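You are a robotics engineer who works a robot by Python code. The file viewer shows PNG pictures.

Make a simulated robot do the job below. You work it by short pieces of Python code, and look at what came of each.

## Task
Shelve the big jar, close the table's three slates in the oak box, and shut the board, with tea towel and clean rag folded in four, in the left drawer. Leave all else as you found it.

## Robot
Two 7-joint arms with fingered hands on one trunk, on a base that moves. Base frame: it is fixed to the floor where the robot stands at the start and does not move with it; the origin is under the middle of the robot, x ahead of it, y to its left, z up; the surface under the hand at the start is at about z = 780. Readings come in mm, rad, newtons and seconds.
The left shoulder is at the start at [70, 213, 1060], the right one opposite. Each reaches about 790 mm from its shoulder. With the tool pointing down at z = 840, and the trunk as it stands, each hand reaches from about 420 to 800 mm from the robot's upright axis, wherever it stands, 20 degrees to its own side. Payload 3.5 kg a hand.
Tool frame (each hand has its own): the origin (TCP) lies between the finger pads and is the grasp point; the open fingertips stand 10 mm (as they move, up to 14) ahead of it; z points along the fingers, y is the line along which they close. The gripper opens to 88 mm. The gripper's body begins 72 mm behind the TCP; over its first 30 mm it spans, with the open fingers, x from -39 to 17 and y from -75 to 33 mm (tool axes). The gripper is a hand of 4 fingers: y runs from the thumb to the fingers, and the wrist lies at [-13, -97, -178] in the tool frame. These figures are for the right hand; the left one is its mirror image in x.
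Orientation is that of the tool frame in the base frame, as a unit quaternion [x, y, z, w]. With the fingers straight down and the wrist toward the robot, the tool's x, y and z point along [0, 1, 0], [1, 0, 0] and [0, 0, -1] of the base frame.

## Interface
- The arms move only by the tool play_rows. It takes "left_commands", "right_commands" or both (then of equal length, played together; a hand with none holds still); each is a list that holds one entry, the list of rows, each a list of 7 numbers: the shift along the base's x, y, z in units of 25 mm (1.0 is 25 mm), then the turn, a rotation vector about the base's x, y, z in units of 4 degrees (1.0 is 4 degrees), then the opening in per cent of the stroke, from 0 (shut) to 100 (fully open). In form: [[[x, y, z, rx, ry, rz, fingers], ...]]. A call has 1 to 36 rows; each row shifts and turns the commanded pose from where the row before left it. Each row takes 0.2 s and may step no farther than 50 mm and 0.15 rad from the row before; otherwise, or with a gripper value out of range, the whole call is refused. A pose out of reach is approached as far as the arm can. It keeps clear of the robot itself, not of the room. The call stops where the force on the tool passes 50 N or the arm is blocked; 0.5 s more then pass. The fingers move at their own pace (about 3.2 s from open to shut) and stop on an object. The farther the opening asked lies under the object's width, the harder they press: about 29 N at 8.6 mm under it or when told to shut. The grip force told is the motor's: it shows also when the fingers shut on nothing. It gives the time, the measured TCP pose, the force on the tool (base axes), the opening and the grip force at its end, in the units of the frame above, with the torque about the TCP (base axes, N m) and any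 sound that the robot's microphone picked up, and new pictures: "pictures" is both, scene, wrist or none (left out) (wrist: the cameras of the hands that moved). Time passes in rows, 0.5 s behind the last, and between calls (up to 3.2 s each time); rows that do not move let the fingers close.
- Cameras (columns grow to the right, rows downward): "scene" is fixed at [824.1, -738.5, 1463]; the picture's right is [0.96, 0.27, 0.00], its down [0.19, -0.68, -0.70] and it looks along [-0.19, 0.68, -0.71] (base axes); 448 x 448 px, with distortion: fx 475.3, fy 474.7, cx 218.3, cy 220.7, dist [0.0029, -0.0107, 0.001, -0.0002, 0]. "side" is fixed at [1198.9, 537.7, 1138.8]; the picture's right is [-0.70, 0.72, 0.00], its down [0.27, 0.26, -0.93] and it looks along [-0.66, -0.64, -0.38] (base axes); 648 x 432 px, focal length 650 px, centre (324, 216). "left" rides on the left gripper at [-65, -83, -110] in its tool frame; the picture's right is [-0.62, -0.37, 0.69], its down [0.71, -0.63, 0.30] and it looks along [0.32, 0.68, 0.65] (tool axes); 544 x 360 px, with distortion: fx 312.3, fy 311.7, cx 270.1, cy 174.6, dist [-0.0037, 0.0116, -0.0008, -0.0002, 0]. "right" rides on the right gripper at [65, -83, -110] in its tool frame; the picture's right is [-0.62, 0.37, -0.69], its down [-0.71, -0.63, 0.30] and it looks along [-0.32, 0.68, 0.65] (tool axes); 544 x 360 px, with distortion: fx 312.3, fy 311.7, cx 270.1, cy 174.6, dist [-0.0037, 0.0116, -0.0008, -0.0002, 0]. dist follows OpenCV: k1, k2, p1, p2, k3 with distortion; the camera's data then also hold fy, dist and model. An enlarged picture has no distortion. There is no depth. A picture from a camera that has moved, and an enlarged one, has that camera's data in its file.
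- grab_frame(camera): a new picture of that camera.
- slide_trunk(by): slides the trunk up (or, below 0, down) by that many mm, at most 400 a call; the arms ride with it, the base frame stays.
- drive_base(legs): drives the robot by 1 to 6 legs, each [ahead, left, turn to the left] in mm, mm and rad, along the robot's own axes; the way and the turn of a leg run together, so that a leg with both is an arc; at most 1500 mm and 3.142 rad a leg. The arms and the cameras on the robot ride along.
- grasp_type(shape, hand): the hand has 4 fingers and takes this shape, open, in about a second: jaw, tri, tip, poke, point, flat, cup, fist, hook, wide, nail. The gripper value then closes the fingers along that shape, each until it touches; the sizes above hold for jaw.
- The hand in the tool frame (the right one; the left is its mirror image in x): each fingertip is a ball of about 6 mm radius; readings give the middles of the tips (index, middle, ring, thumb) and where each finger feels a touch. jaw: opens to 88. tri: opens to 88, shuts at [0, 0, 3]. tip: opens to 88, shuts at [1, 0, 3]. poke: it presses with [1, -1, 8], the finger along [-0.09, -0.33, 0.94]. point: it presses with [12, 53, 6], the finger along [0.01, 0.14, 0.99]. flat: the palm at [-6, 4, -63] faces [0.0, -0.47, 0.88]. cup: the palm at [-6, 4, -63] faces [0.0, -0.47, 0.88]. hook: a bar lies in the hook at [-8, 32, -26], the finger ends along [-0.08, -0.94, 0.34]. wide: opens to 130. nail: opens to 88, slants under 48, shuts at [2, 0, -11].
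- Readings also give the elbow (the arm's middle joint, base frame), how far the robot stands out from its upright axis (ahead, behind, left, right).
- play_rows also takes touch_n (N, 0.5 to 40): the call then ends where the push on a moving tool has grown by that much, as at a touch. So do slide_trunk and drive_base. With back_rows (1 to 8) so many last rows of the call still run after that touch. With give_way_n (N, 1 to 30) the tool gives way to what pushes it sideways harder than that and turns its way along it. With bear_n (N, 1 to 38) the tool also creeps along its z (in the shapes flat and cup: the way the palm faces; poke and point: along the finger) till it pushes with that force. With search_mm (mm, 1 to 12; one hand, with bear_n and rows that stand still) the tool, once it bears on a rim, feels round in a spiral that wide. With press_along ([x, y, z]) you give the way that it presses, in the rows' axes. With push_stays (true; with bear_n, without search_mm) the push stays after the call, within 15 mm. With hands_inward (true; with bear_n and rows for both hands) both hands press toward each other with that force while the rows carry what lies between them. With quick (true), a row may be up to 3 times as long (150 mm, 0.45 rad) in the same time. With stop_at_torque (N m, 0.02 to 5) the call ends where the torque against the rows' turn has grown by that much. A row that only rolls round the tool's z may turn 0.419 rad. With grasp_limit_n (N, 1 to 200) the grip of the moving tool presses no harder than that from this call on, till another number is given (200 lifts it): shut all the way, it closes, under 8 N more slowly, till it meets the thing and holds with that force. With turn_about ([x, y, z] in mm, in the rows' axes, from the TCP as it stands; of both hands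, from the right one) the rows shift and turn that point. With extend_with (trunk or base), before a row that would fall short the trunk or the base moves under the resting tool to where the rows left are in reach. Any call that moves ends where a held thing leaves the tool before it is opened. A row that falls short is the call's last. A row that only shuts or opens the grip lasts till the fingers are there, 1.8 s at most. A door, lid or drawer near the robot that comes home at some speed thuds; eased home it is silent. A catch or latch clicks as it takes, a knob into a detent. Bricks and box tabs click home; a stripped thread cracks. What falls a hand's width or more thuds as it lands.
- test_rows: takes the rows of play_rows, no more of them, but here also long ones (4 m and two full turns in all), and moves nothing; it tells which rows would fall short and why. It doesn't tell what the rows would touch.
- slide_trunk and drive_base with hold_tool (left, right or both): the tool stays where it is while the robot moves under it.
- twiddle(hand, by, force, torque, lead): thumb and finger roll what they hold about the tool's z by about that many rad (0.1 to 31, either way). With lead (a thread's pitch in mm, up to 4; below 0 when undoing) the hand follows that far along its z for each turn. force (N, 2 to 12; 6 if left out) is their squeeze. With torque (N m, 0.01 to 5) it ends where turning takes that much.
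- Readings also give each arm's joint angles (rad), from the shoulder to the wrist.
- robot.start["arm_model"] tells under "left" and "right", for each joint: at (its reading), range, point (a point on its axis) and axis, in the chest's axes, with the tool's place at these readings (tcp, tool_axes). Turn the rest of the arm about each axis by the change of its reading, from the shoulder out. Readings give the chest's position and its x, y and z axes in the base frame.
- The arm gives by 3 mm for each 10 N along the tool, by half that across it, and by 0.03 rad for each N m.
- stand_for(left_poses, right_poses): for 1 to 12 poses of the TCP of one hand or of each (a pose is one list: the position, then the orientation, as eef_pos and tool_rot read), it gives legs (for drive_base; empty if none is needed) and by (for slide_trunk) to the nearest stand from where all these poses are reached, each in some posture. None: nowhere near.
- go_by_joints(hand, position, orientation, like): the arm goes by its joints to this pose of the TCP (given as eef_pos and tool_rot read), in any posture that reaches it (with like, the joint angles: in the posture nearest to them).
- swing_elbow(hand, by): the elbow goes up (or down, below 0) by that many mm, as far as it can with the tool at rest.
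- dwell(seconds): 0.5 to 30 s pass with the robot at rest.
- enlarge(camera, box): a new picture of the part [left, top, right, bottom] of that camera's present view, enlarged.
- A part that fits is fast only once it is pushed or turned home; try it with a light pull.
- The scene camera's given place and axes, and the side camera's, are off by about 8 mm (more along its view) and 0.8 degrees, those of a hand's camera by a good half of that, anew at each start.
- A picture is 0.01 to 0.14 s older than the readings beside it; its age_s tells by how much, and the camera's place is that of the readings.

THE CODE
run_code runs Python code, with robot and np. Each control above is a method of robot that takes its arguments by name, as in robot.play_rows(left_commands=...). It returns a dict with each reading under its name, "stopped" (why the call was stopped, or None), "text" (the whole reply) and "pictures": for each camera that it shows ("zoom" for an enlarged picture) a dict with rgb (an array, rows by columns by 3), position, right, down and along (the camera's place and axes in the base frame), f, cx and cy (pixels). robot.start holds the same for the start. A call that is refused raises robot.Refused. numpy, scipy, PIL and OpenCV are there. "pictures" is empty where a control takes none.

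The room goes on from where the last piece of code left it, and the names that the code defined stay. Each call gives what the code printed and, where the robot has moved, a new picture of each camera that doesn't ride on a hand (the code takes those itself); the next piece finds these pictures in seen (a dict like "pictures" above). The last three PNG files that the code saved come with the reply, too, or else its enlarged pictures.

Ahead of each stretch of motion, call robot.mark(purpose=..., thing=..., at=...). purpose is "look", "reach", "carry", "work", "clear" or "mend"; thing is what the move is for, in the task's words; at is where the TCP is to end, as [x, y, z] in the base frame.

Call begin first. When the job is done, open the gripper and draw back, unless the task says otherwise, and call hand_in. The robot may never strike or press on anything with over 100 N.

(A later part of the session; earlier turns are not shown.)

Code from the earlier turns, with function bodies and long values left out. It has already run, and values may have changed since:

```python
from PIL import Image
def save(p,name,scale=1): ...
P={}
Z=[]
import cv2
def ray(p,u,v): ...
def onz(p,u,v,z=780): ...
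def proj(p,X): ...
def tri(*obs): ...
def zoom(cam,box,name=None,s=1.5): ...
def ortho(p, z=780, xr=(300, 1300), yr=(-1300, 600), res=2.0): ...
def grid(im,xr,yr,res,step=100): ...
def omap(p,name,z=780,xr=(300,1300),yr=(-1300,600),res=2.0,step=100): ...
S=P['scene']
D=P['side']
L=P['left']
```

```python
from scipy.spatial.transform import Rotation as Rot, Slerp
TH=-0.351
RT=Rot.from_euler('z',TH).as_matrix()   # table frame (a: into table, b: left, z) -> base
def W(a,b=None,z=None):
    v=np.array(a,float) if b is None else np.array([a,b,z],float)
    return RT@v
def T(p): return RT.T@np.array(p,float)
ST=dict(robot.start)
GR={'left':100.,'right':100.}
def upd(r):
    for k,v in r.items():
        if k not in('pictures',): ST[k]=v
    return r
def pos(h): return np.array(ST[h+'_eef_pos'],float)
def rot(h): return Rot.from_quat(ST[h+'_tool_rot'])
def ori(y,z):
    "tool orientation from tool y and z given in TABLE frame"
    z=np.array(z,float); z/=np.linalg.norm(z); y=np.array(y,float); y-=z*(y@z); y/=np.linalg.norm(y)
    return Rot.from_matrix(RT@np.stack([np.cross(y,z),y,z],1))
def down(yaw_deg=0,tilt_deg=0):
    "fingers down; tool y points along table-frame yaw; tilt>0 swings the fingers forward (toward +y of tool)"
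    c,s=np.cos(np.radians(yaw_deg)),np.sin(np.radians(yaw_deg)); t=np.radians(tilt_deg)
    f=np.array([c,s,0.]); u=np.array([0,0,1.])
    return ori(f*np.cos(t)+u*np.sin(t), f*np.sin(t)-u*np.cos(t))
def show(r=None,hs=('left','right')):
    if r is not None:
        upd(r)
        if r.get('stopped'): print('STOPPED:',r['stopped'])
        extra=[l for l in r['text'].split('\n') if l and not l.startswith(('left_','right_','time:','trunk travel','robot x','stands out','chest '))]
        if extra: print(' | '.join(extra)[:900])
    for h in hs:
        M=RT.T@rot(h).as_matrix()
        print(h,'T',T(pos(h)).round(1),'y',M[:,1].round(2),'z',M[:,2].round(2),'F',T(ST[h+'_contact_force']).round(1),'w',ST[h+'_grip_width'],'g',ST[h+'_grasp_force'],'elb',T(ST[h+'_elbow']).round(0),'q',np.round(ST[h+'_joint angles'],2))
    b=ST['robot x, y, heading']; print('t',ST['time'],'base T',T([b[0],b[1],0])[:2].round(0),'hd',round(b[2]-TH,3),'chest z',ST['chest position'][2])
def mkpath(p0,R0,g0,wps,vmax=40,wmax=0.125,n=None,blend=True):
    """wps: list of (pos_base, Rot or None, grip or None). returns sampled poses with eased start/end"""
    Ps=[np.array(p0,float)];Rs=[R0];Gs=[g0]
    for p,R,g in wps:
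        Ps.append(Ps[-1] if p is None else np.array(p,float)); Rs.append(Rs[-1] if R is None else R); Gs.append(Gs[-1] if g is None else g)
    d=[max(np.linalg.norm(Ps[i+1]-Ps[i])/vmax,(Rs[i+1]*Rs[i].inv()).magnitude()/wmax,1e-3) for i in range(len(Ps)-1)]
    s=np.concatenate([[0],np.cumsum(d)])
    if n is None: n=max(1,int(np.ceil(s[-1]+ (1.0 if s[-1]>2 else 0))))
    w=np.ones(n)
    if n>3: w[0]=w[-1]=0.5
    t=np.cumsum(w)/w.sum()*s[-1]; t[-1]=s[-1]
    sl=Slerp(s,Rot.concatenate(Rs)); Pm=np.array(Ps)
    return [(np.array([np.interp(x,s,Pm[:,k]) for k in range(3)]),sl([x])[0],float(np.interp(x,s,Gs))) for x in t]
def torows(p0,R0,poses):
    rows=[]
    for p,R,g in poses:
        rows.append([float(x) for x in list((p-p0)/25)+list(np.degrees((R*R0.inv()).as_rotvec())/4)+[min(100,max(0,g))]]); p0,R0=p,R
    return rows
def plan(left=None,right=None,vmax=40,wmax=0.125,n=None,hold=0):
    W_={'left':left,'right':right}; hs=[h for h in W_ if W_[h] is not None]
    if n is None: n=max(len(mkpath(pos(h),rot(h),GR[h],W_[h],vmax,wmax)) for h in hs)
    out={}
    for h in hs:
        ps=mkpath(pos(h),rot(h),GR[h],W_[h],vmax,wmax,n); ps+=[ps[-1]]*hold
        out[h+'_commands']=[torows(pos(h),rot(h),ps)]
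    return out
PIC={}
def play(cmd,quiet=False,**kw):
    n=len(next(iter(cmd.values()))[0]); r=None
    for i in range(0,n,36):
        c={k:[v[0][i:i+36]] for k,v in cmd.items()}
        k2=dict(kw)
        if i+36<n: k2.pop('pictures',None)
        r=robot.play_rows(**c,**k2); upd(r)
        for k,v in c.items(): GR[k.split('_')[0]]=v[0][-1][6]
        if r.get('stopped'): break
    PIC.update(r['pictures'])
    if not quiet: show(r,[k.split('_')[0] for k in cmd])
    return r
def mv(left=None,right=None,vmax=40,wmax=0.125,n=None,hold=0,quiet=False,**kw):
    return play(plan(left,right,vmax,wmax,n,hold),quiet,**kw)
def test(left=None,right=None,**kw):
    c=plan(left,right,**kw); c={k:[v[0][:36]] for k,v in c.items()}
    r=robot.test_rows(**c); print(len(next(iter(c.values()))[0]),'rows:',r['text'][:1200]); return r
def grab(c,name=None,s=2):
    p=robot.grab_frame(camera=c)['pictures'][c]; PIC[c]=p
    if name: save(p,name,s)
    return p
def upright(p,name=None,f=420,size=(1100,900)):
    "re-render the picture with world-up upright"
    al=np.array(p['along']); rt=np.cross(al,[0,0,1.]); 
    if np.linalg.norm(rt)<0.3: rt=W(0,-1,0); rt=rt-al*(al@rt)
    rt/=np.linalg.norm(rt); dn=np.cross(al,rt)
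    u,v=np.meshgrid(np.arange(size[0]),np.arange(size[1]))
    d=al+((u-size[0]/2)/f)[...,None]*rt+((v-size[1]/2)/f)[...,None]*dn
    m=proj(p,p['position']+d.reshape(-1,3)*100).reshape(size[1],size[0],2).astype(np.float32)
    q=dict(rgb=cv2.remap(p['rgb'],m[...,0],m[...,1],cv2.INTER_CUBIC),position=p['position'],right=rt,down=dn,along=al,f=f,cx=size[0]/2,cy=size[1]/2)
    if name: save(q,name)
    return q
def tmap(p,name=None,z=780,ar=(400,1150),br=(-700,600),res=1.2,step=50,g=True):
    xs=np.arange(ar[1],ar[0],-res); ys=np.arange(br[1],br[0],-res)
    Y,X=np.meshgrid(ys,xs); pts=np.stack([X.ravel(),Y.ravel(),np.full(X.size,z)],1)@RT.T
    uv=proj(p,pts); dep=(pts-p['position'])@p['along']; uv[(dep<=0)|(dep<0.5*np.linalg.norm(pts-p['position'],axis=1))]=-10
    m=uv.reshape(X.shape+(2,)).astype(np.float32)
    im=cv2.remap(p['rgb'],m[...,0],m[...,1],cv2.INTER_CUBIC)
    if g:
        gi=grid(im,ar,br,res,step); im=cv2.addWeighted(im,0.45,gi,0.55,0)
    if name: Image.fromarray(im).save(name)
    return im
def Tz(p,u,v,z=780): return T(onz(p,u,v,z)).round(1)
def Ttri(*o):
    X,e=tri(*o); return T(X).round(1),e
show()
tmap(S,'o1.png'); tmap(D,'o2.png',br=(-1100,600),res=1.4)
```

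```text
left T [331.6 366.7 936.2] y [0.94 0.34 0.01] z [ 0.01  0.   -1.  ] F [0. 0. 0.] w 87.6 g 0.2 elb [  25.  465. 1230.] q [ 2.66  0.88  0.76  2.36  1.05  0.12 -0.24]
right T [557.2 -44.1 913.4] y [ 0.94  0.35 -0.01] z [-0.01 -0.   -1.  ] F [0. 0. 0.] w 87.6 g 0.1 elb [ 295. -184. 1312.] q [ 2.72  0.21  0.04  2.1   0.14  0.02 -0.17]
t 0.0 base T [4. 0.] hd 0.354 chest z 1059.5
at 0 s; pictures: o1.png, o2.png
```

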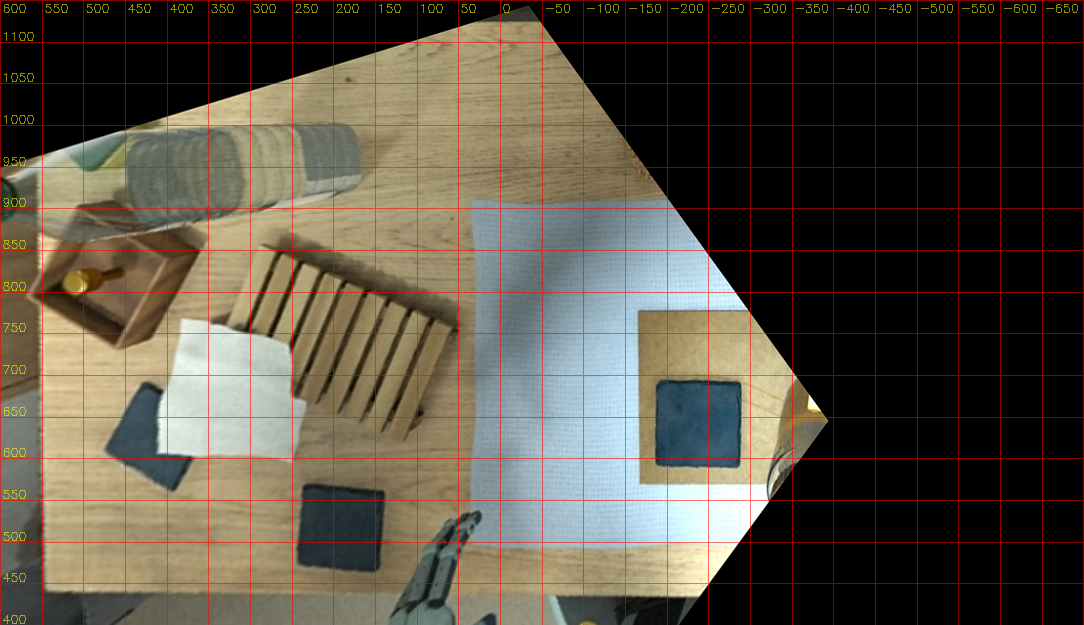

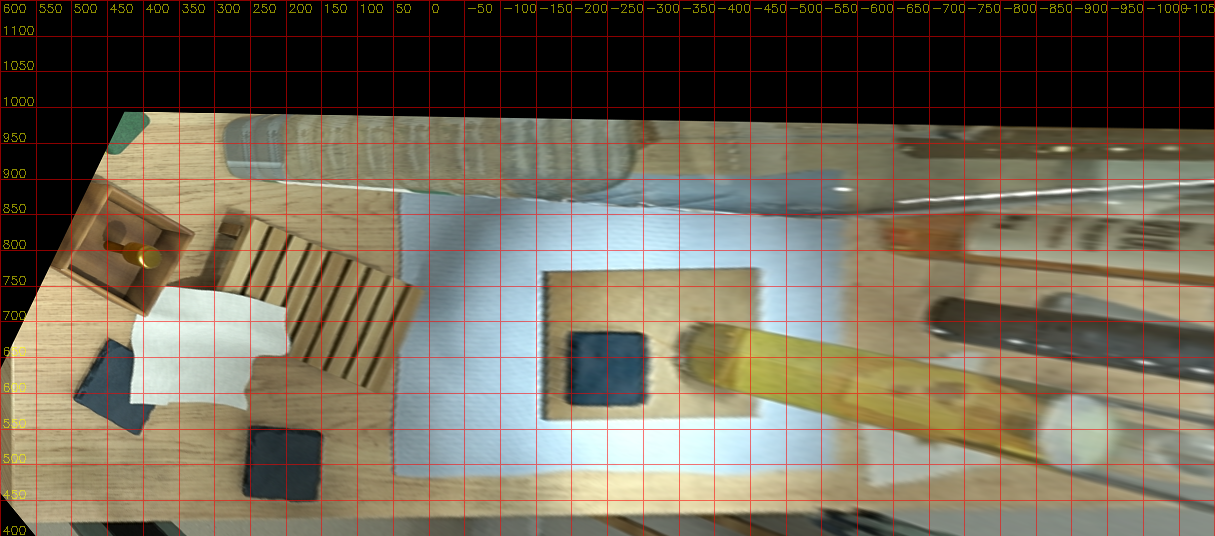

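```python
def leg_to(a,b,hd=0.0,frm=None):
    x,y,h=ST['robot x, y, heading'] if frm is None else frm
    tgt=W(a,b,0)[:2]; d=tgt-np.array([x,y]); c,s=np.cos(h),np.sin(h)
    dl=np.array([c*d[0]+s*d[1],-s*d[0]+c*d[1]]); th=(hd+TH-h+np.pi)%(2*np.pi)-np.pi
    if abs(th)>1e-4:
        V=np.array([[np.sin(th),-(1-np.cos(th))],[1-np.cos(th),np.sin(th)]])/th; dl=np.linalg.solve(V,dl)
    return [float(dl[0]),float(dl[1]),float(th)],(tgt[0],tgt[1],h+th)
def drive(*tg,**kw):
    legs=[];frm=None
    for t in tg:
        l,frm=leg_to(*t,frm=frm); legs.append(l)
    r=robot.drive_base(legs=legs,**kw); show(r); print('stands out',ST['stands out']); return r
def mark(purpose,thing,atT):
    robot.mark(purpose=purpose,thing=thing,at=[float(x) for x in W(atT)])
mark('reach','big jar',(460,-383,913))
drive((-50,-150,0.0))
upright(grab('right'),'r.png'); upright(grab('left'),'l.png')
```

```text
left T [382.   80.2 937.2] y [ 1.   -0.    0.01] z [ 0.01  0.   -1.  ] F [-0.1  0.1  0.3] w 87.6 g 0.1 elb [ 129.  279. 1230.] q [ 2.66  0.88  0.76  2.36  1.05  0.12 -0.24]
right T [ 451.7 -383.2  914. ] y [ 1.    0.   -0.01] z [-0.01  0.   -1.  ] F [ 0.2 -0.3  0.1] w 87.6 g 0.1 elb [ 157. -423. 1312.] q [ 2.72  0.21  0.04  2.1   0.14  0.02 -0.17]
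t 1.9 base T [ -56. -148.] hd -0.005 chest z 1059.7
stands out [570.0, 260.0, 500.0, 330.0]
at 2 s; pictures: scene, side, r.png, l.png
```

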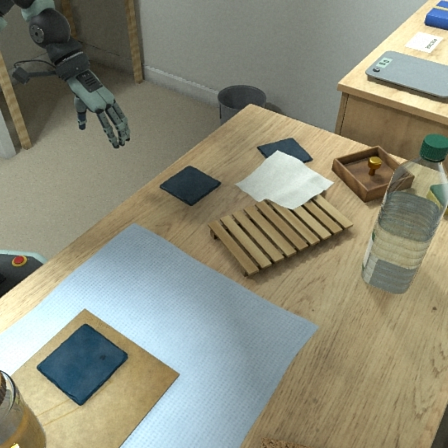

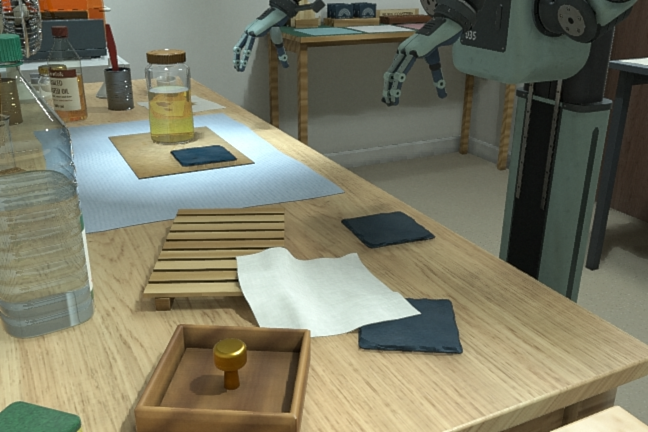

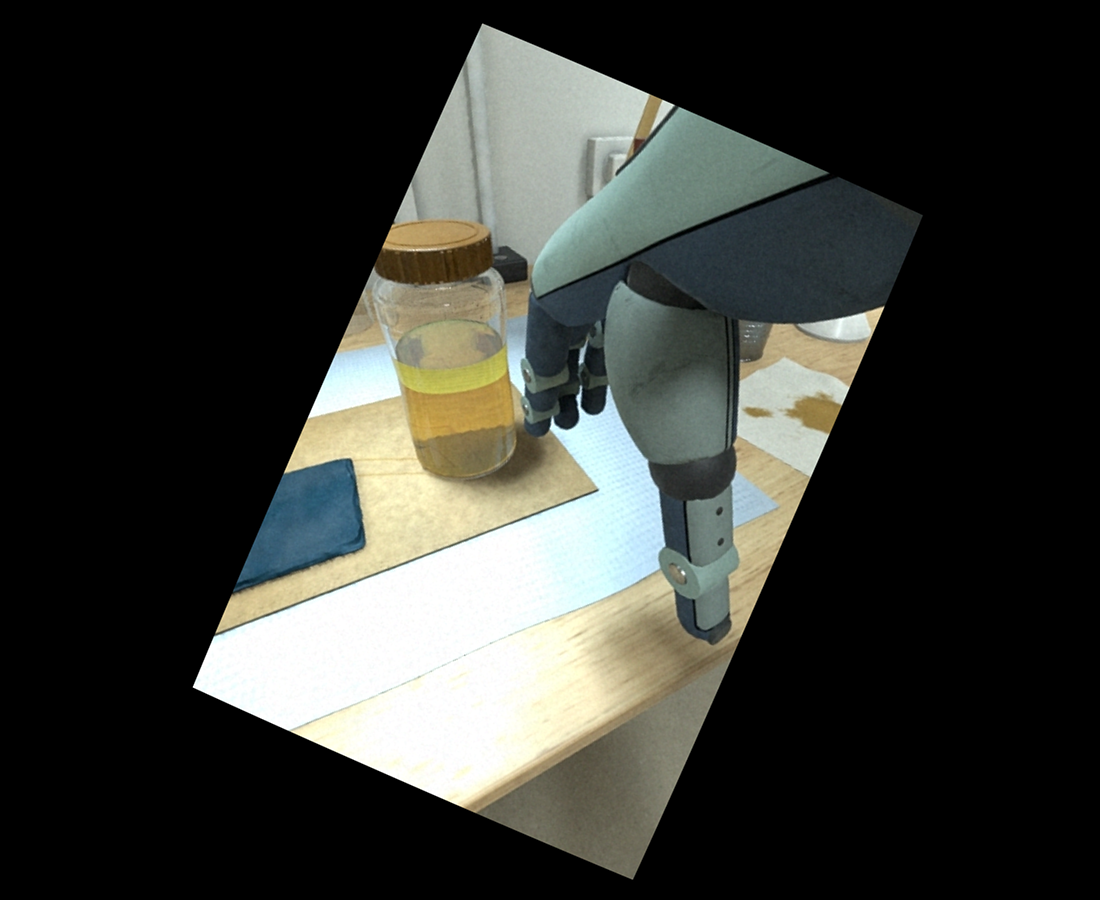

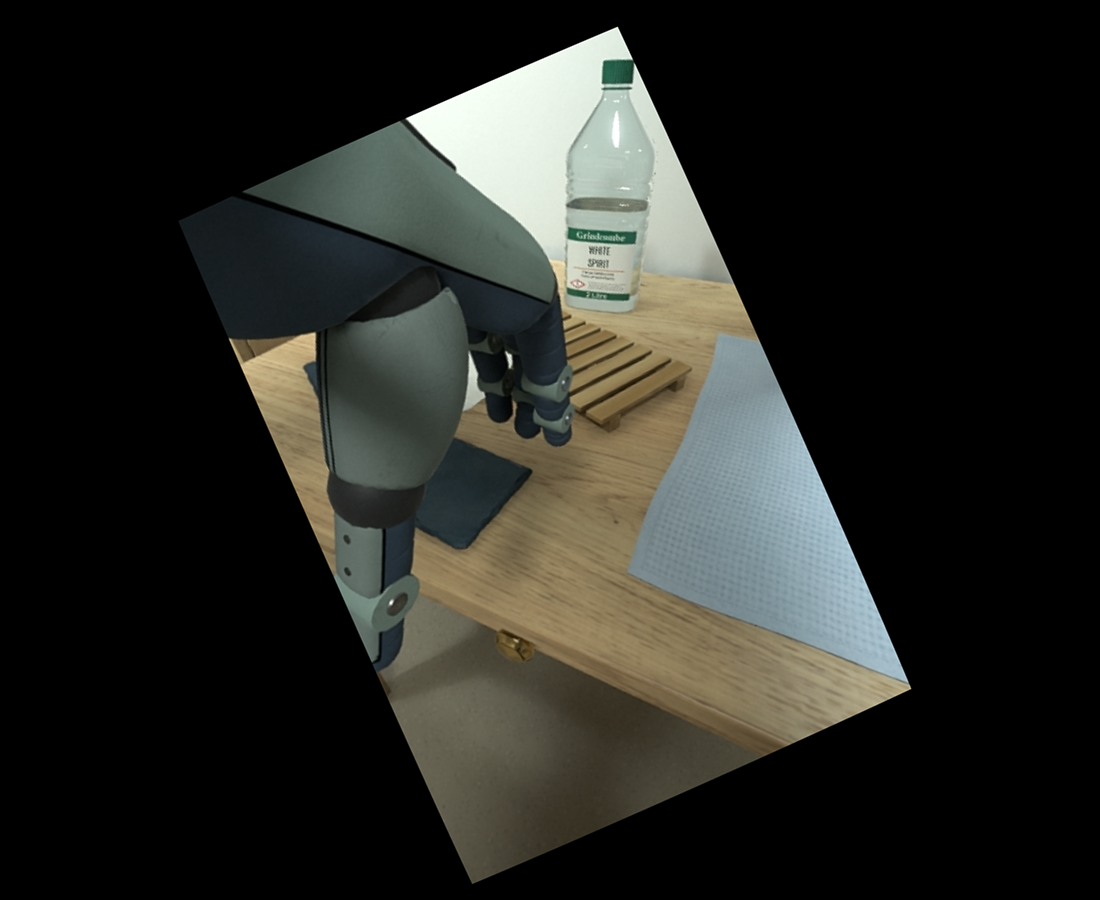

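```python
R1=PIC['right']; L1=PIC['left']
zr=zoom('right',[130,0,400,180],'z0.png',2)
tg=[(W(490,-390,1030),down(15,52),100)]
test(right=tg)
```

```text
9 rows: every row is in reach
right fingertips at the last pose, as now bent (base frame): [[358.0, -532.0, 1068.0], [358.0, -546.0, 1068.0], [354.0, -560.0, 1070.0], [296.0, -531.0, 991.0]]
at 2 s; pictures: scene, side, z0.png
```

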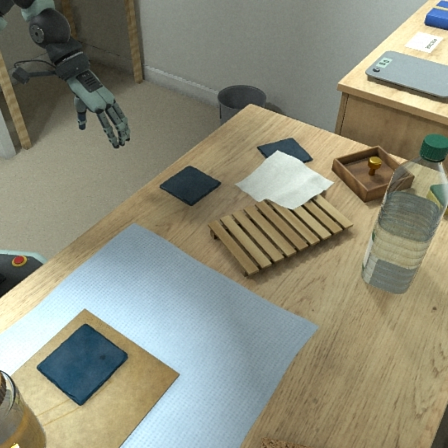

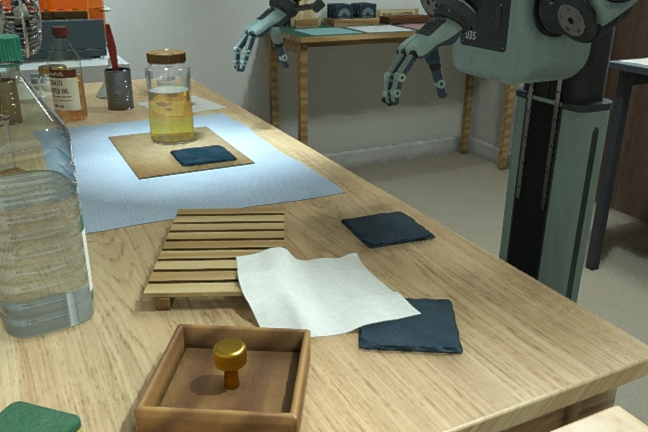

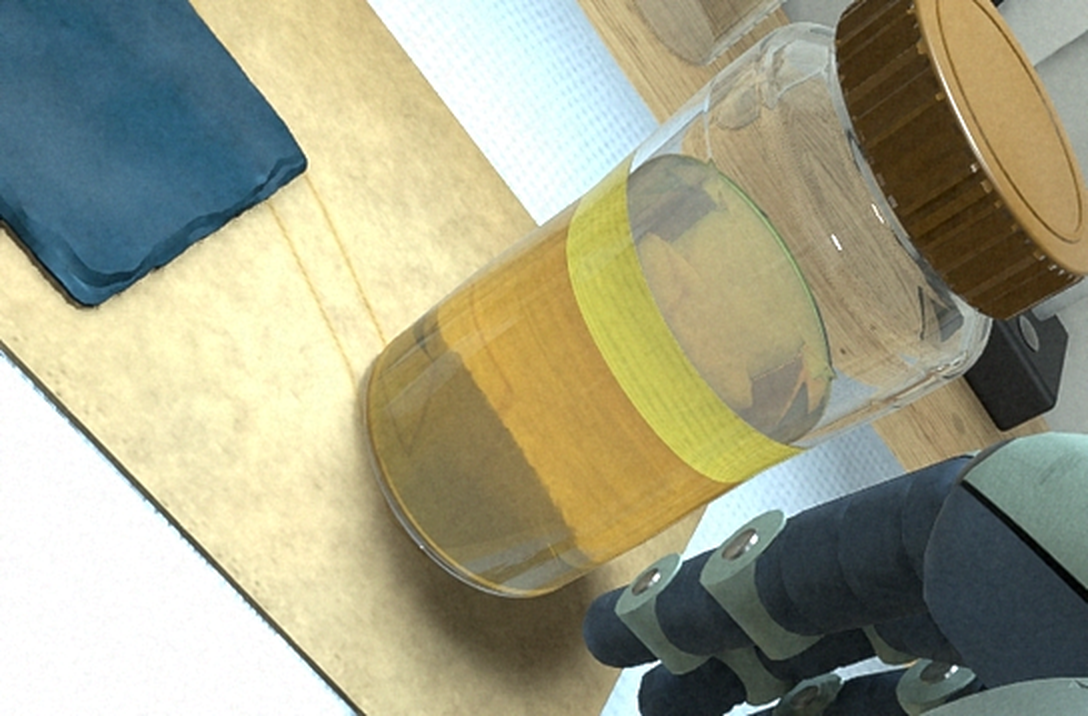

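```python
mark('look','shelf',(490,-390,1030))
mv(right=tg)
R2=grab('right'); U2=upright(R2,'r.png')
```

```text
right joints allow a turn about the tool's z of: [0.349, -3.142]
right T [ 489.1 -389.6 1030.8] y [0.59 0.16 0.79] z [ 0.76  0.21 -0.62] F [ 0.  -0.6  2.8] w 87.6 g 0.1 elb [ 109. -581. 1234.] q [ 2.78  0.83 -0.12  2.27 -0.68  0.61 -1.3 ]
t 4.9 base T [ -56. -148.] hd -0.003 chest z 1059.7
at 5 s; pictures: scene, side, r.png
```

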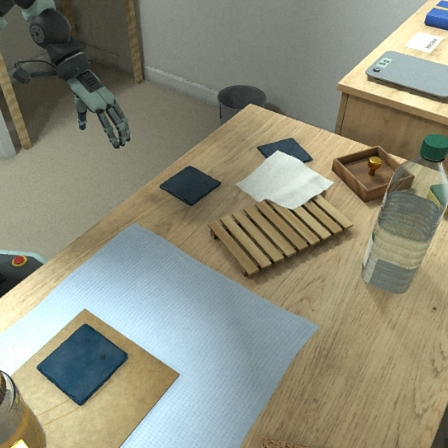

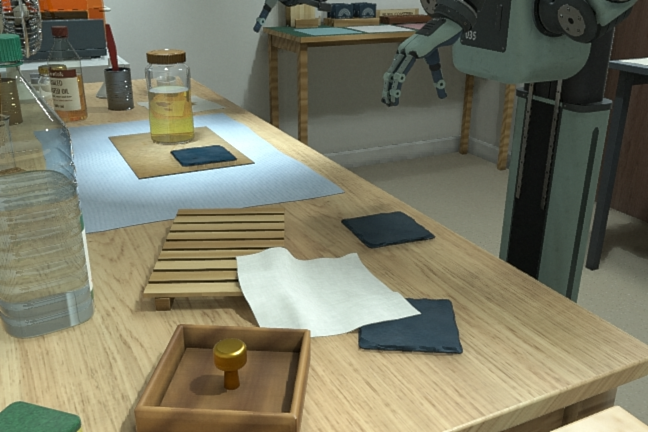

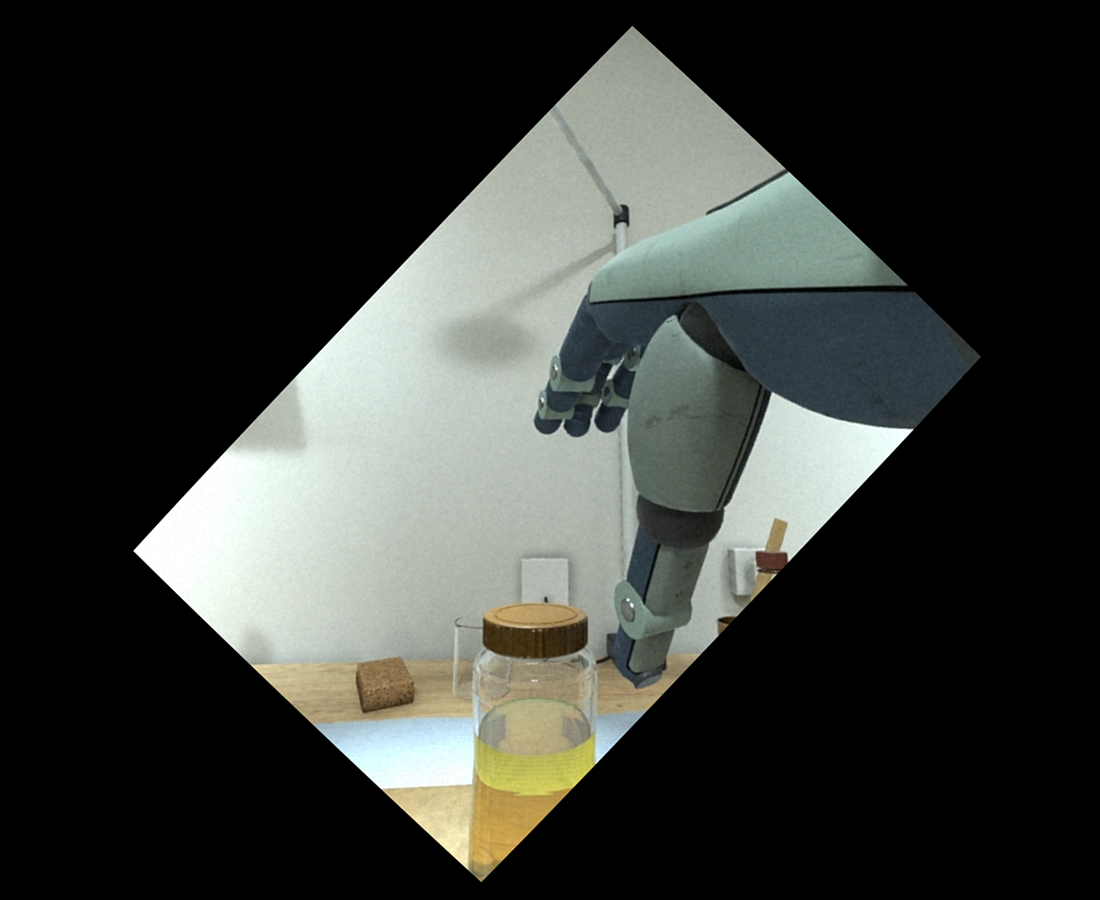

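```python
def Ta(p,u,v,a):
    o,d=ray(p,u,v); o=T(o); d=T(d); return (o+d*(a-o[0])/d[0]).round(0)
print(T(U2['position']),T(U2['along']))
for uv in [(305,450),(297,380),(235,450),(485,340),(622,215),(553,105),(633,28)]: print(uv,Ta(U2,*uv,1150))
print(Tz(U2,300,665),Tz(U2,680,655))
tg=[(W(470,-300,1070),down(50,62),100)]
test(right=tg)
```

```text
[ 338.84 -362.92 1032.8 ] [ 0.99 -0.07  0.13]
(305, 450) [1150.   41. 1139.]
(297, 380) [1150.   66. 1274.]
(235, 450) [1150.  166. 1138.]
(485, 340) [1150. -290. 1365.]
(622, 215) [1150. -575. 1653.]
(553, 105) [1150. -427. 1910.]
(633, 28) [1150. -612. 2125.]
[1084.9  -10.5  780. ] [1086.9 -640.5  780. ]
7 rows: every row is in reach
right fingertips at the last pose, as now bent (base frame): [[357.0, -427.0, 1112.0], [365.0, -438.0, 1112.0], [370.0, -452.0, 1114.0], [319.0, -455.0, 1025.0]]
at 5 s; pictures: scene, side
```

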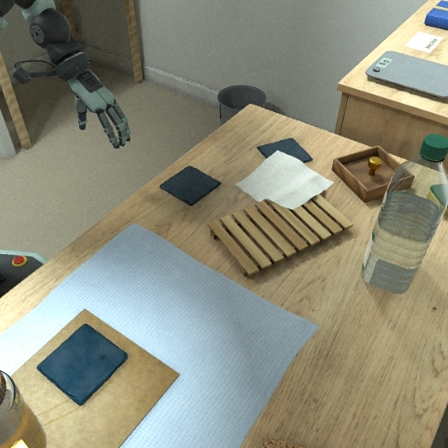

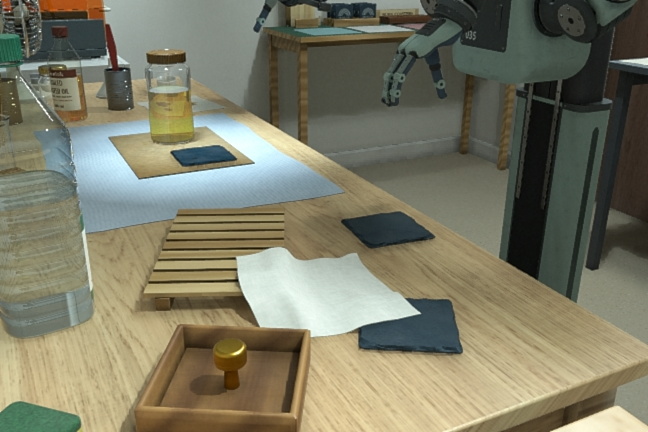

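```python
tg=[(W(440,-310,1050),down(48,58),100)]
mark('look','shelf',(440,-310,1050))
mv(right=tg)
R3=grab('right'); U3=upright(R3,'r.png')
```

```text
right joints allow a turn about the tool's z of: [0.873, -2.618]
right T [ 440.4 -310.1 1050. ] y [0.36 0.4  0.84] z [ 0.57  0.63 -0.53] F [ 1.  -0.9  3.5] w 87.6 g 0.0 elb [ 116. -596. 1209.] q [ 2.7   0.91 -0.06  2.18 -0.88  0.   -1.39]
t 6.6 base T [ -56. -148.] hd -0.003 chest z 1059.7
at 7 s; pictures: scene, side, r.png
```

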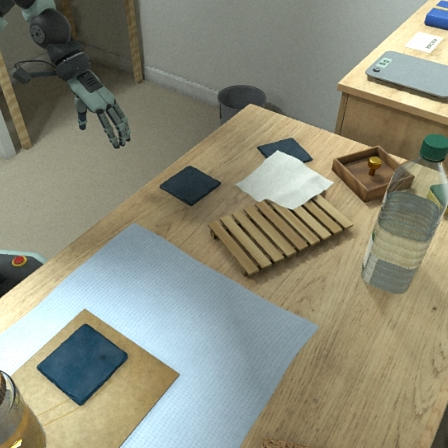

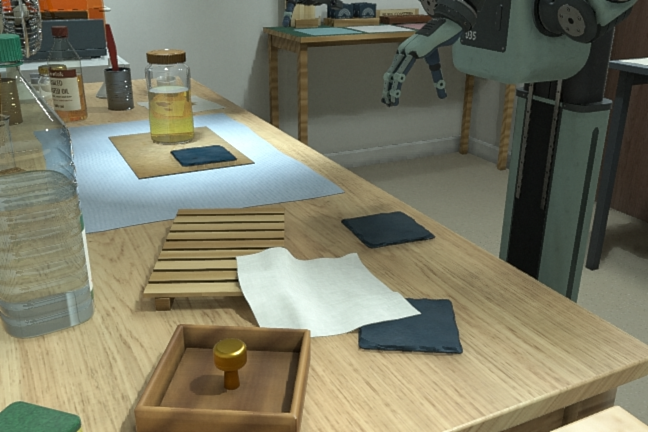

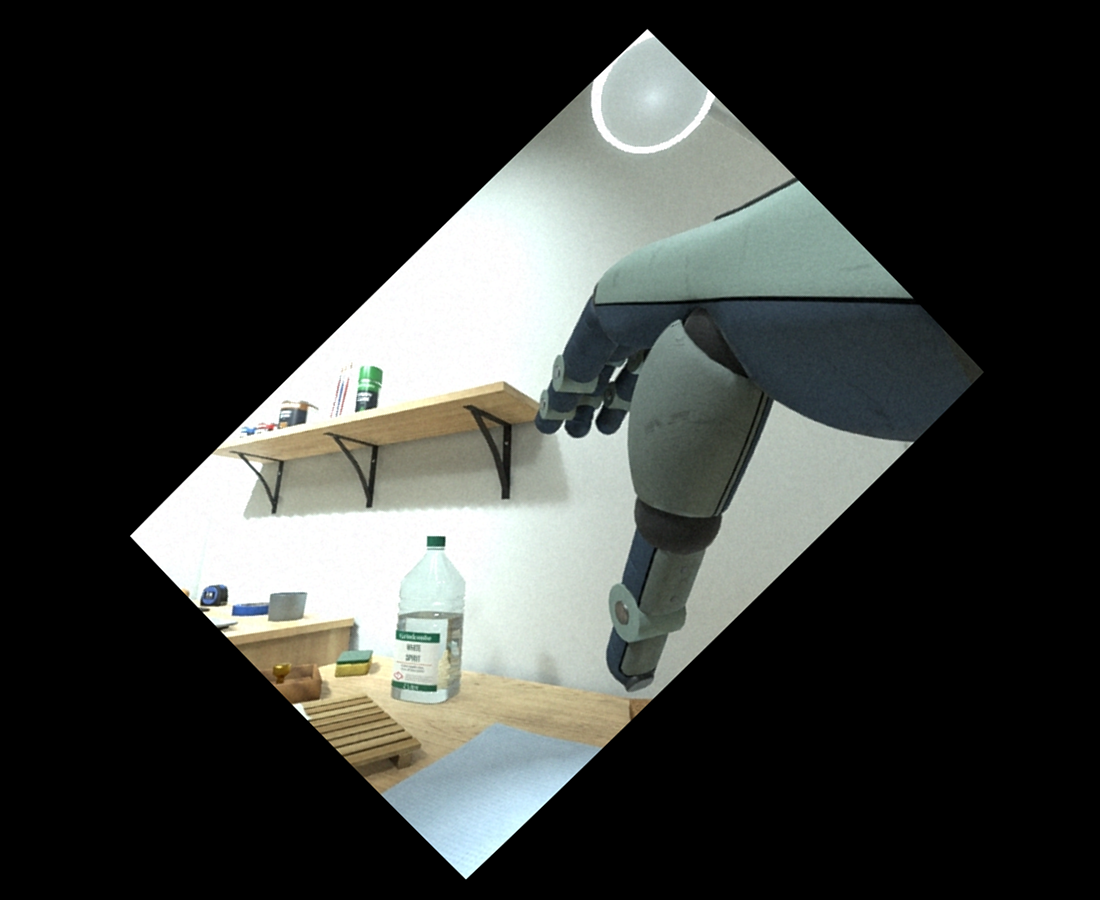

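```python
print(T(U3['position']),T(U3['along']))
def zoom_up(cam,Upic,box,name,f=None):
    # enlarge the part of the raw camera covering a box of the upright picture, re-render upright
    c=[ray(Upic,u,v) for u in (box[0],box[2]) for v in (box[1],box[3])]
    uv=proj(PIC[cam],[o+d*100 for o,d in c]); lo=np.maximum(uv.min(0),0); hi=np.minimum(uv.max(0),[544,360])
    z=zoom(cam,[int(lo[0]),int(lo[1]),int(hi[0]),int(hi[1])])
    s=1000/(box[2]-box[0]); size=(1000,int((box[3]-box[1])*s))
    q=dict(Upic); q.update(f=Upic['f']*s,cx=(Upic['cx']-box[0])*s,cy=(Upic['cy']-box[1])*s)
    u,v=np.meshgrid(np.arange(size[0]),np.arange(size[1]))
    d=q['along']+((u-q['cx'])/q['f'])[...,None]*q['right']+((v-q['cy'])/q['f'])[...,None]*q['down']
    m=proj(z,z['position']+d.reshape(-1,3)*100).reshape(size[1],size[0],2).astype(np.float32)
    q['rgb']=cv2.remap(z['rgb'],m[...,0],m[...,1],cv2.INTER_CUBIC); save(q,name); return q
Q3=zoom_up('right',U3,(320,340,580,520),'z0.png')
Q3b=zoom_up('right',U3,(200,340,400,520),'z1.png')
```

```text
[ 299.59 -368.56 1038.4 ] [0.86 0.46 0.23]
at 7 s; pictures: z0.png, z1.png
```

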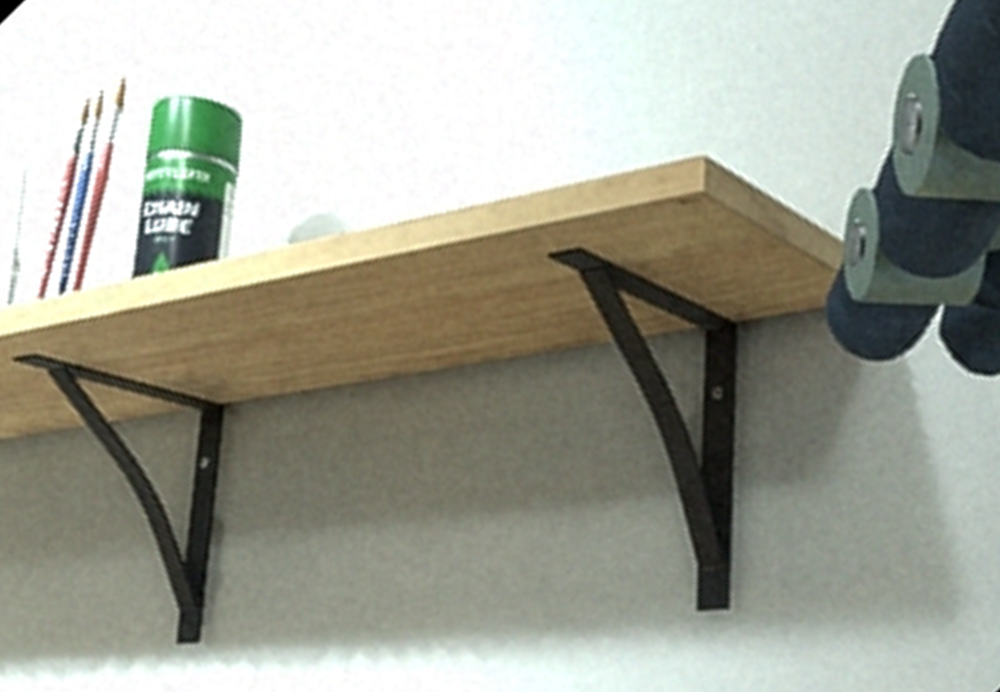

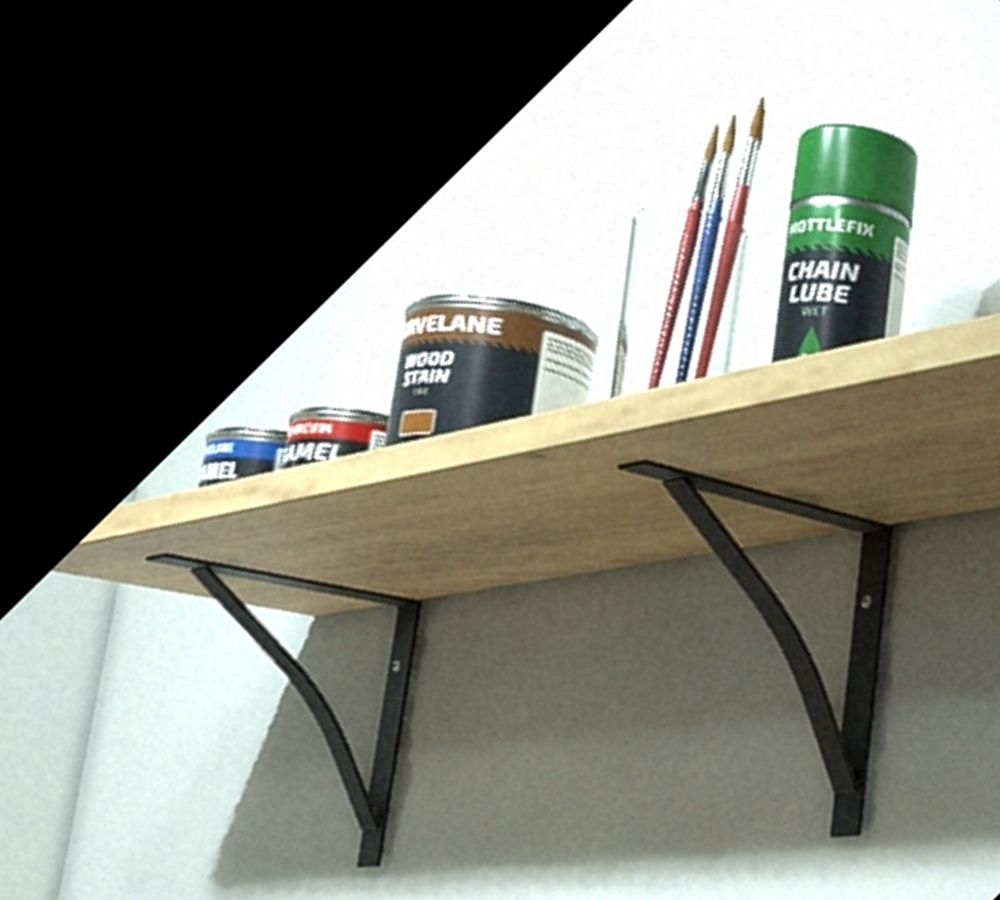

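```python
for aw in (1130,1160,1200):
    p=Ta(Q3,735,322,aw); zu=p[2]
    c=Tz(Q3,705,192,zu); print(aw,p,Ta(Q3,222,405,aw),'front corner',c,'front left',Tz(Q3,0,337,zu),'top',Ta(Q3,705,155,c[0]),'lube',Ta(Q3,195,97,c[0]+80))
# jar
U1=upright(R1)
print('lid top centre',Ttri((U1,436,235),(U2,535,615),(D,165.5,52.5)))
print('lid top centre',Ttri((U1,436,235),(U2,535,615)))
Zj=Z[0]
print('lid top centre',Ttri((U1,436,235),(U2,535,615),(Zj,538/1.5,168/1.5)))
def circ_from_tangents(p,l,r,c):
    o,dl=ray(p,*l); o,dr=ray(p,*r); o=T(o);dl=T(dl)[:2];dr=T(dr)[:2]; dl/=np.linalg.norm(dl);dr/=np.linalg.norm(dr)
    cr=lambda a,b:a[0]*b[1]-a[1]*b[0]
    return cr(dl,np.array(c)-o[:2]),cr(dr,np.array(c)-o[:2])
for c in [(655,-385),(660,-390),(665,-385)]:
    print(c,circ_from_tangents(U2,(473,700),(597,700),c),circ_from_tangents(U1,(400,390),(511,390),c),circ_from_tangents(Zj,(480/1.5,300/1.5),(620/1.5,300/1.5),c))
print('base front',Tz(U1,470,480,784),Tz(Zj,560/1.5,467/1.5,784))
print('board corner',Tz(U1,598,490,784),'towel corner',Tz(U1,778,507),Tz(U1,700,657),Tz(U1,470,803))
UL1=upright(L1); print('towel corner',Tz(UL1,628,574),Tz(UL1,720,334),'edge',Tz(UL1,430,582),Tz(UL1,780,745),'knob',Ta(UL1,515,645,430))
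```

```text
1130 [1130.  189. 1338.] [1130.  667. 1339.] front corner [ 932.4   76.5 1338. ] front left [ 927.2  637.6 1338. ] top [ 932.   77. 1358.] lube [1012.  581. 1531.]
1160 [1160.  210. 1349.] [1160.  705. 1350.] front corner [ 955.6   92.9 1349. ] front left [ 950.2  674.5 1349. ] top [ 956.   93. 1370.] lube [1036.  611. 1548.]
1200 [1200.  236. 1363.] [1200.  755. 1364.] front corner [ 985.2  113.7 1363. ] front left [ 979.6  721.5 1363. ] top [ 985.  114. 1385.] lube [1065.  651. 1568.]
lid top centre (array([ 658.4, -375.7,  954.1]), [2.1, 1.4, 1.2])
lid top centre (array([ 644.1, -373.9,  957. ]), [1.3, 1.3])
lid top centre (array([ 657.1, -375.6,  954.7]), [2.3, 1.3, 1.7])
(655, -385) (np.float64(-53.25983826603936), np.float64(33.14094394601702)) (np.float64(-53.99795532903428), np.float64(30.861076644536084)) (np.float64(-42.26605661428897), np.float64(41.79668433084066))
(660, -390) (np.float64(-58.73011765788916), np.float64(29.084883415021817)) (np.float64(-58.77946071542695), np.float64(27.76991475143302)) (np.float64(-36.433887301906), np.float64(47.86924251116557))
(665, -385) (np.float64(-54.2494878611861), np.float64(34.87697914704343)) (np.float64(-53.57012234669932), np.float64(34.1295309466627)) (np.float64(-32.43566255688495), np.float64(51.49195380887738))
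base front [ 611.  -362.3  784. ] [ 670.1 -332.4  784. ]
board corner [ 557.5 -449.6  784. ] towel corner [ 486.4 -567.1  780. ] [ 424.1 -438.6  780. ] [ 418.1 -302.1  780. ]
towel corner [479.8  38.4 780. ] [918.5  35.7 780. ] edge [413.5 164.5 780. ] [413.2 -66.4 780. ] knob [430. 109. 700.]
at 7 s; pictures: none, as the robot has not moved
```

```python
from scipy.optimize import least_squares
AM=robot.start['arm_model']
def fk(h,q):
    m=AM[h]; R=np.eye(3); t=np.zeros(3); pts=[]
    for i in range(7):
        p=np.array(m['point'][i]); a=np.array(m['axis'][i]); a=a/np.linalg.norm(a)
        pts.append(R@p+t)
        Ri=Rot.from_rotvec(a*(q[i]-m['at'][i])).as_matrix()
        t=R@(p-Ri@p)+t; R=R@Ri
    return R@np.array(m['tcp'])+t, R@np.array(m['tool_axes']).T, pts
def ik(h,pT,Rb,base,cz,q0,w=0.5):
    "pT table frame, Rb base-frame Rot; base=(a,b,hd)"
    Rc=Rot.from_euler('z',base[2]).as_matrix(); pc=Rc.T@(np.array(pT,float)-[base[0],base[1],cz]); Rt=Rc.T@RT.T@Rb.as_matrix()
    rg=np.array(AM[h]['range']); q0=np.clip(q0,rg[:,0]+.03,rg[:,1]-.03)
    def f(q):
        p,R,_=fk(h,q); return np.concatenate([p-pc,300*Rot.from_matrix(R@Rt.T).as_rotvec(),w*(q-q0)])
    s=least_squares(f,q0,bounds=(rg[:,0]+.02,rg[:,1]-.02))
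    pts=[Rc@x+[base[0],base[1],cz] for x in fk(h,s.x)[2]]
    return s.x.round(2),round(float(np.linalg.norm(s.fun[:6])),1),pts[3].round(0),pts[5].round(0)
def side(psi,h='right',pitch=0):
    "thumb-up side grasp, tool z at table yaw psi"
    c,s=np.cos(np.radians(psi)),np.sin(np.radians(psi)); z=np.array([c,s,-np.tan(np.radians(pitch))])
    y=np.array([s,-c,0]) if h=='right' else np.array([-s,c,0])
    return ori(y,z)
q=np.array(ST['right_joint angles'])
for psi in (20,37,50,65):
    print(psi,ik('right',(655,-370,885),side(psi),(-56,-148,0),1060,q))
for base in [(200,200,0),(200,150,0.4),(170,150,0.5),(230,100,0.5),(150,200,0.6)]:
    print(base,ik('right',(1025,230,1465),side(50),base,1275,q))
def pose7(pT,R): return [float(x) for x in list(W(pT))+list(R.as_quat())]
r=robot.stand_for(right_poses=[pose7((1025,230,1465),side(50)),pose7((900,180,1490),side(50))]); print(r['text'] if r else r)
```

```text
20 (array([ 1.38,  0.59,  1.07,  1.37, -0.71,  1.1 , -0.09]), 0.0, array([ 263., -505.,  997.]), array([ 455., -340.,  872.]))
37 (array([ 1.53,  0.66,  0.81,  1.37, -0.67,  0.76,  0.15]), 0.0, array([ 256., -526., 1031.]), array([ 455., -400.,  872.]))
50 (array([ 1.55,  0.68,  0.73,  1.25, -0.73,  0.44,  0.25]), 0.0, array([ 253., -531., 1034.]), array([ 466., -444.,  872.]))
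65 (array([ 1.43,  0.67,  0.84,  0.97, -0.77, -0.01,  0.33]), 0.0, array([ 251., -528., 1009.]), array([ 492., -490.,  872.]))
(200, 200, 0) (array([ 1.97, -0.29, -0.14,  0.2 ,  0.  , -0.18,  1.81]), 27.5, array([ 540.,   68., 1359.]), array([ 811.,  149., 1442.]))
(200, 150, 0.4) (array([2.11, 0.44, 1.18, 0.89, 0.44, 0.42, 0.5 ]), 0.0, array([ 609.,  -19., 1410.]), array([ 836.,  156., 1452.]))
(170, 150, 0.5) (array([2.12, 0.53, 1.11, 0.81, 0.41, 0.36, 0.47]), 0.0, array([ 598.,   -3., 1405.]), array([ 836.,  156., 1452.]))
(230, 100, 0.5) (array([2.19, 0.53, 1.15, 1.1 , 0.57, 0.59, 0.61]), 0.0, array([ 648.,  -58., 1423.]), array([ 836.,  156., 1452.]))
(150, 200, 0.6) (array([2.28, 0.76, 0.88, 0.93, 0.35, 0.29, 0.5 ]), 0.0, array([ 585.,   14., 1411.]), array([ 836.,  156., 1452.]))
legs: [[450.0, 300.0, 0.0]]
by: 200.0
at 7 s; pictures: scene, side
```

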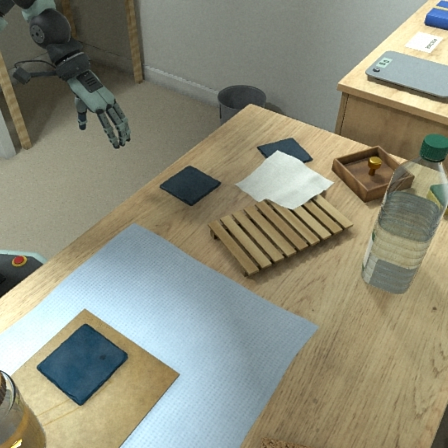

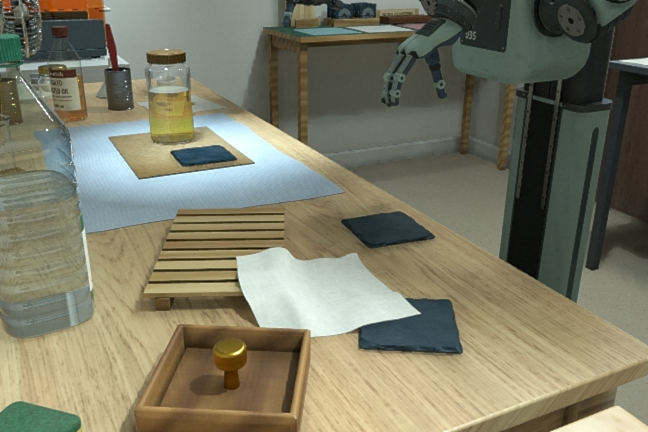

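```python
JAR=np.array([652,-374,885.]); Rj=side(45); zd=T(Rj.as_matrix()[:,2])
mark('reach','big jar',JAR+zd*10)
show(robot.grasp_type(shape='wide',hand='right'),['right']); print(ST['right_fingertips'])
tg=[(W(JAR-zd*115),Rj,100)]
test(right=tg)
mv(right=tg)
R4=grab('right'); U4=upright(R4,'r.png'); print(ST['right_fingertips'])
```

```text
right T [ 440.1 -310.3 1049.3] y [0.36 0.39 0.85] z [ 0.57  0.63 -0.53] F [ 0.4 -1.   3.7] w 126.6 g 0.1 elb [ 116. -596. 1209.] q [ 2.7   0.91 -0.06  2.18 -0.88  0.   -1.39]
t 7.5 base T [ -56. -148.] hd -0.003 chest z 1059.7
[[4.5, 70.2, -11.0], [-8.9, 69.9, -10.2], [-23.0, 67.0, -11.5], [-0.2, -70.1, -12.0]]
15 rows: every row is in reach
right fingertips at the last pose, as now bent (base frame): [[399.0, -691.0, 891.0], [399.0, -690.0, 877.0], [398.0, -690.0, 863.0], [340.0, -565.0, 884.0]]
right joints allow a turn about the tool's z of: [2.967, -1.047]
right T [ 571.1 -455.   885.8] y [ 0.7  -0.71  0.  ] z [0.71 0.7  0.  ] F [ 0.1 -0.6  4.6] w 129.6 g 0.2 elb [ 193. -597. 1056.] q [ 1.69  0.97  0.5   1.61 -0.96  0.48  0.03]
t 11.1 base T [ -56. -148.] hd -0.003 chest z 1059.4
[[5.2, 69.2, -12.1], [-8.6, 71.0, -10.9], [-23.0, 71.0, -13.2], [-0.2, -71.4, -13.4]]
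at 11 s; pictures: scene, side, r.png
```

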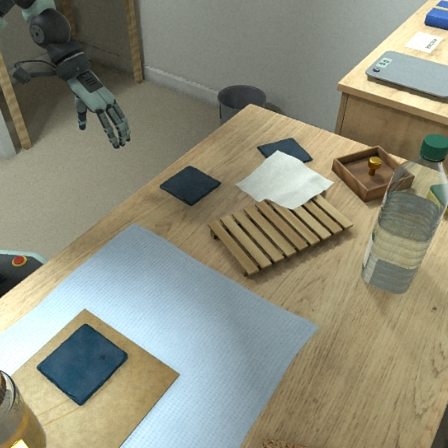

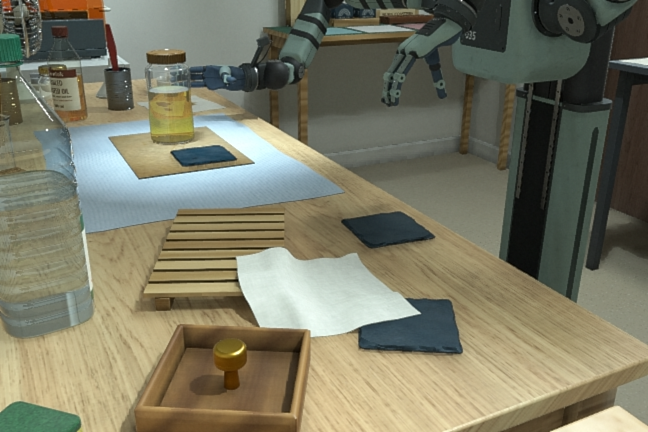

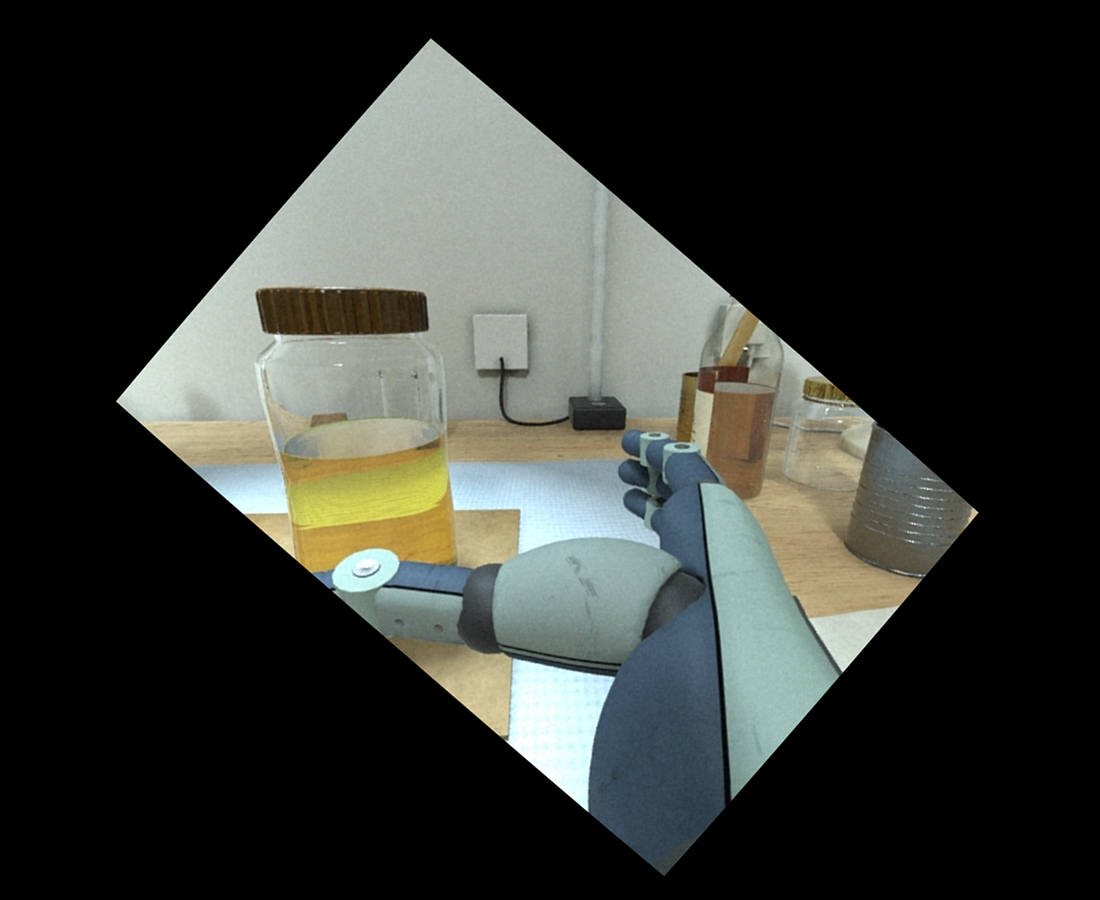

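```python
obs=[(U2,(473,700),(597,700)),(U1,(400,390),(511,390)),(U4,(278,450),(447,450))]
def f(x):
    o=[]
    for p,l,r in obs:
        a,b=circ_from_tangents(p,l,r,x[:2]); o+=[a+x[2],b-x[2]]
    return o
s=least_squares(f,[652,-374,42]); print(s.x,s.fun)
print('socket',Ttri((U2,522,559),(U4,474,315)),Ttri((U2,568,558),(U4,527,315)))
print('board',Tz(U4,519,510,784),Tz(U4,509,737,784),'towel far',Tz(U4,560,463),'table back',Tz(U4,200,421),Tz(U4,660,417))
print('lid top',Ta(U4,345,288,620))
```

```text
[ 667.69 -375.4    44.19] [-0.78  0.6   0.32 -0.11  0.48 -0.46]
socket (array([1152.8, -368.8,  938. ]), [2.5, 2.5]) (array([1149.9, -455.3,  938.7]), [1.7, 1.7])
board [ 763.9 -456.1  784. ] [ 559.5 -460.7  784. ] towel far [ 890.8 -498.1  780. ] table back [1098.3   66.2  780. ] [1104.2 -674.3  780. ]
lid top [ 620. -395.  958.]
at 11 s; pictures: none, as the robot has not moved
```

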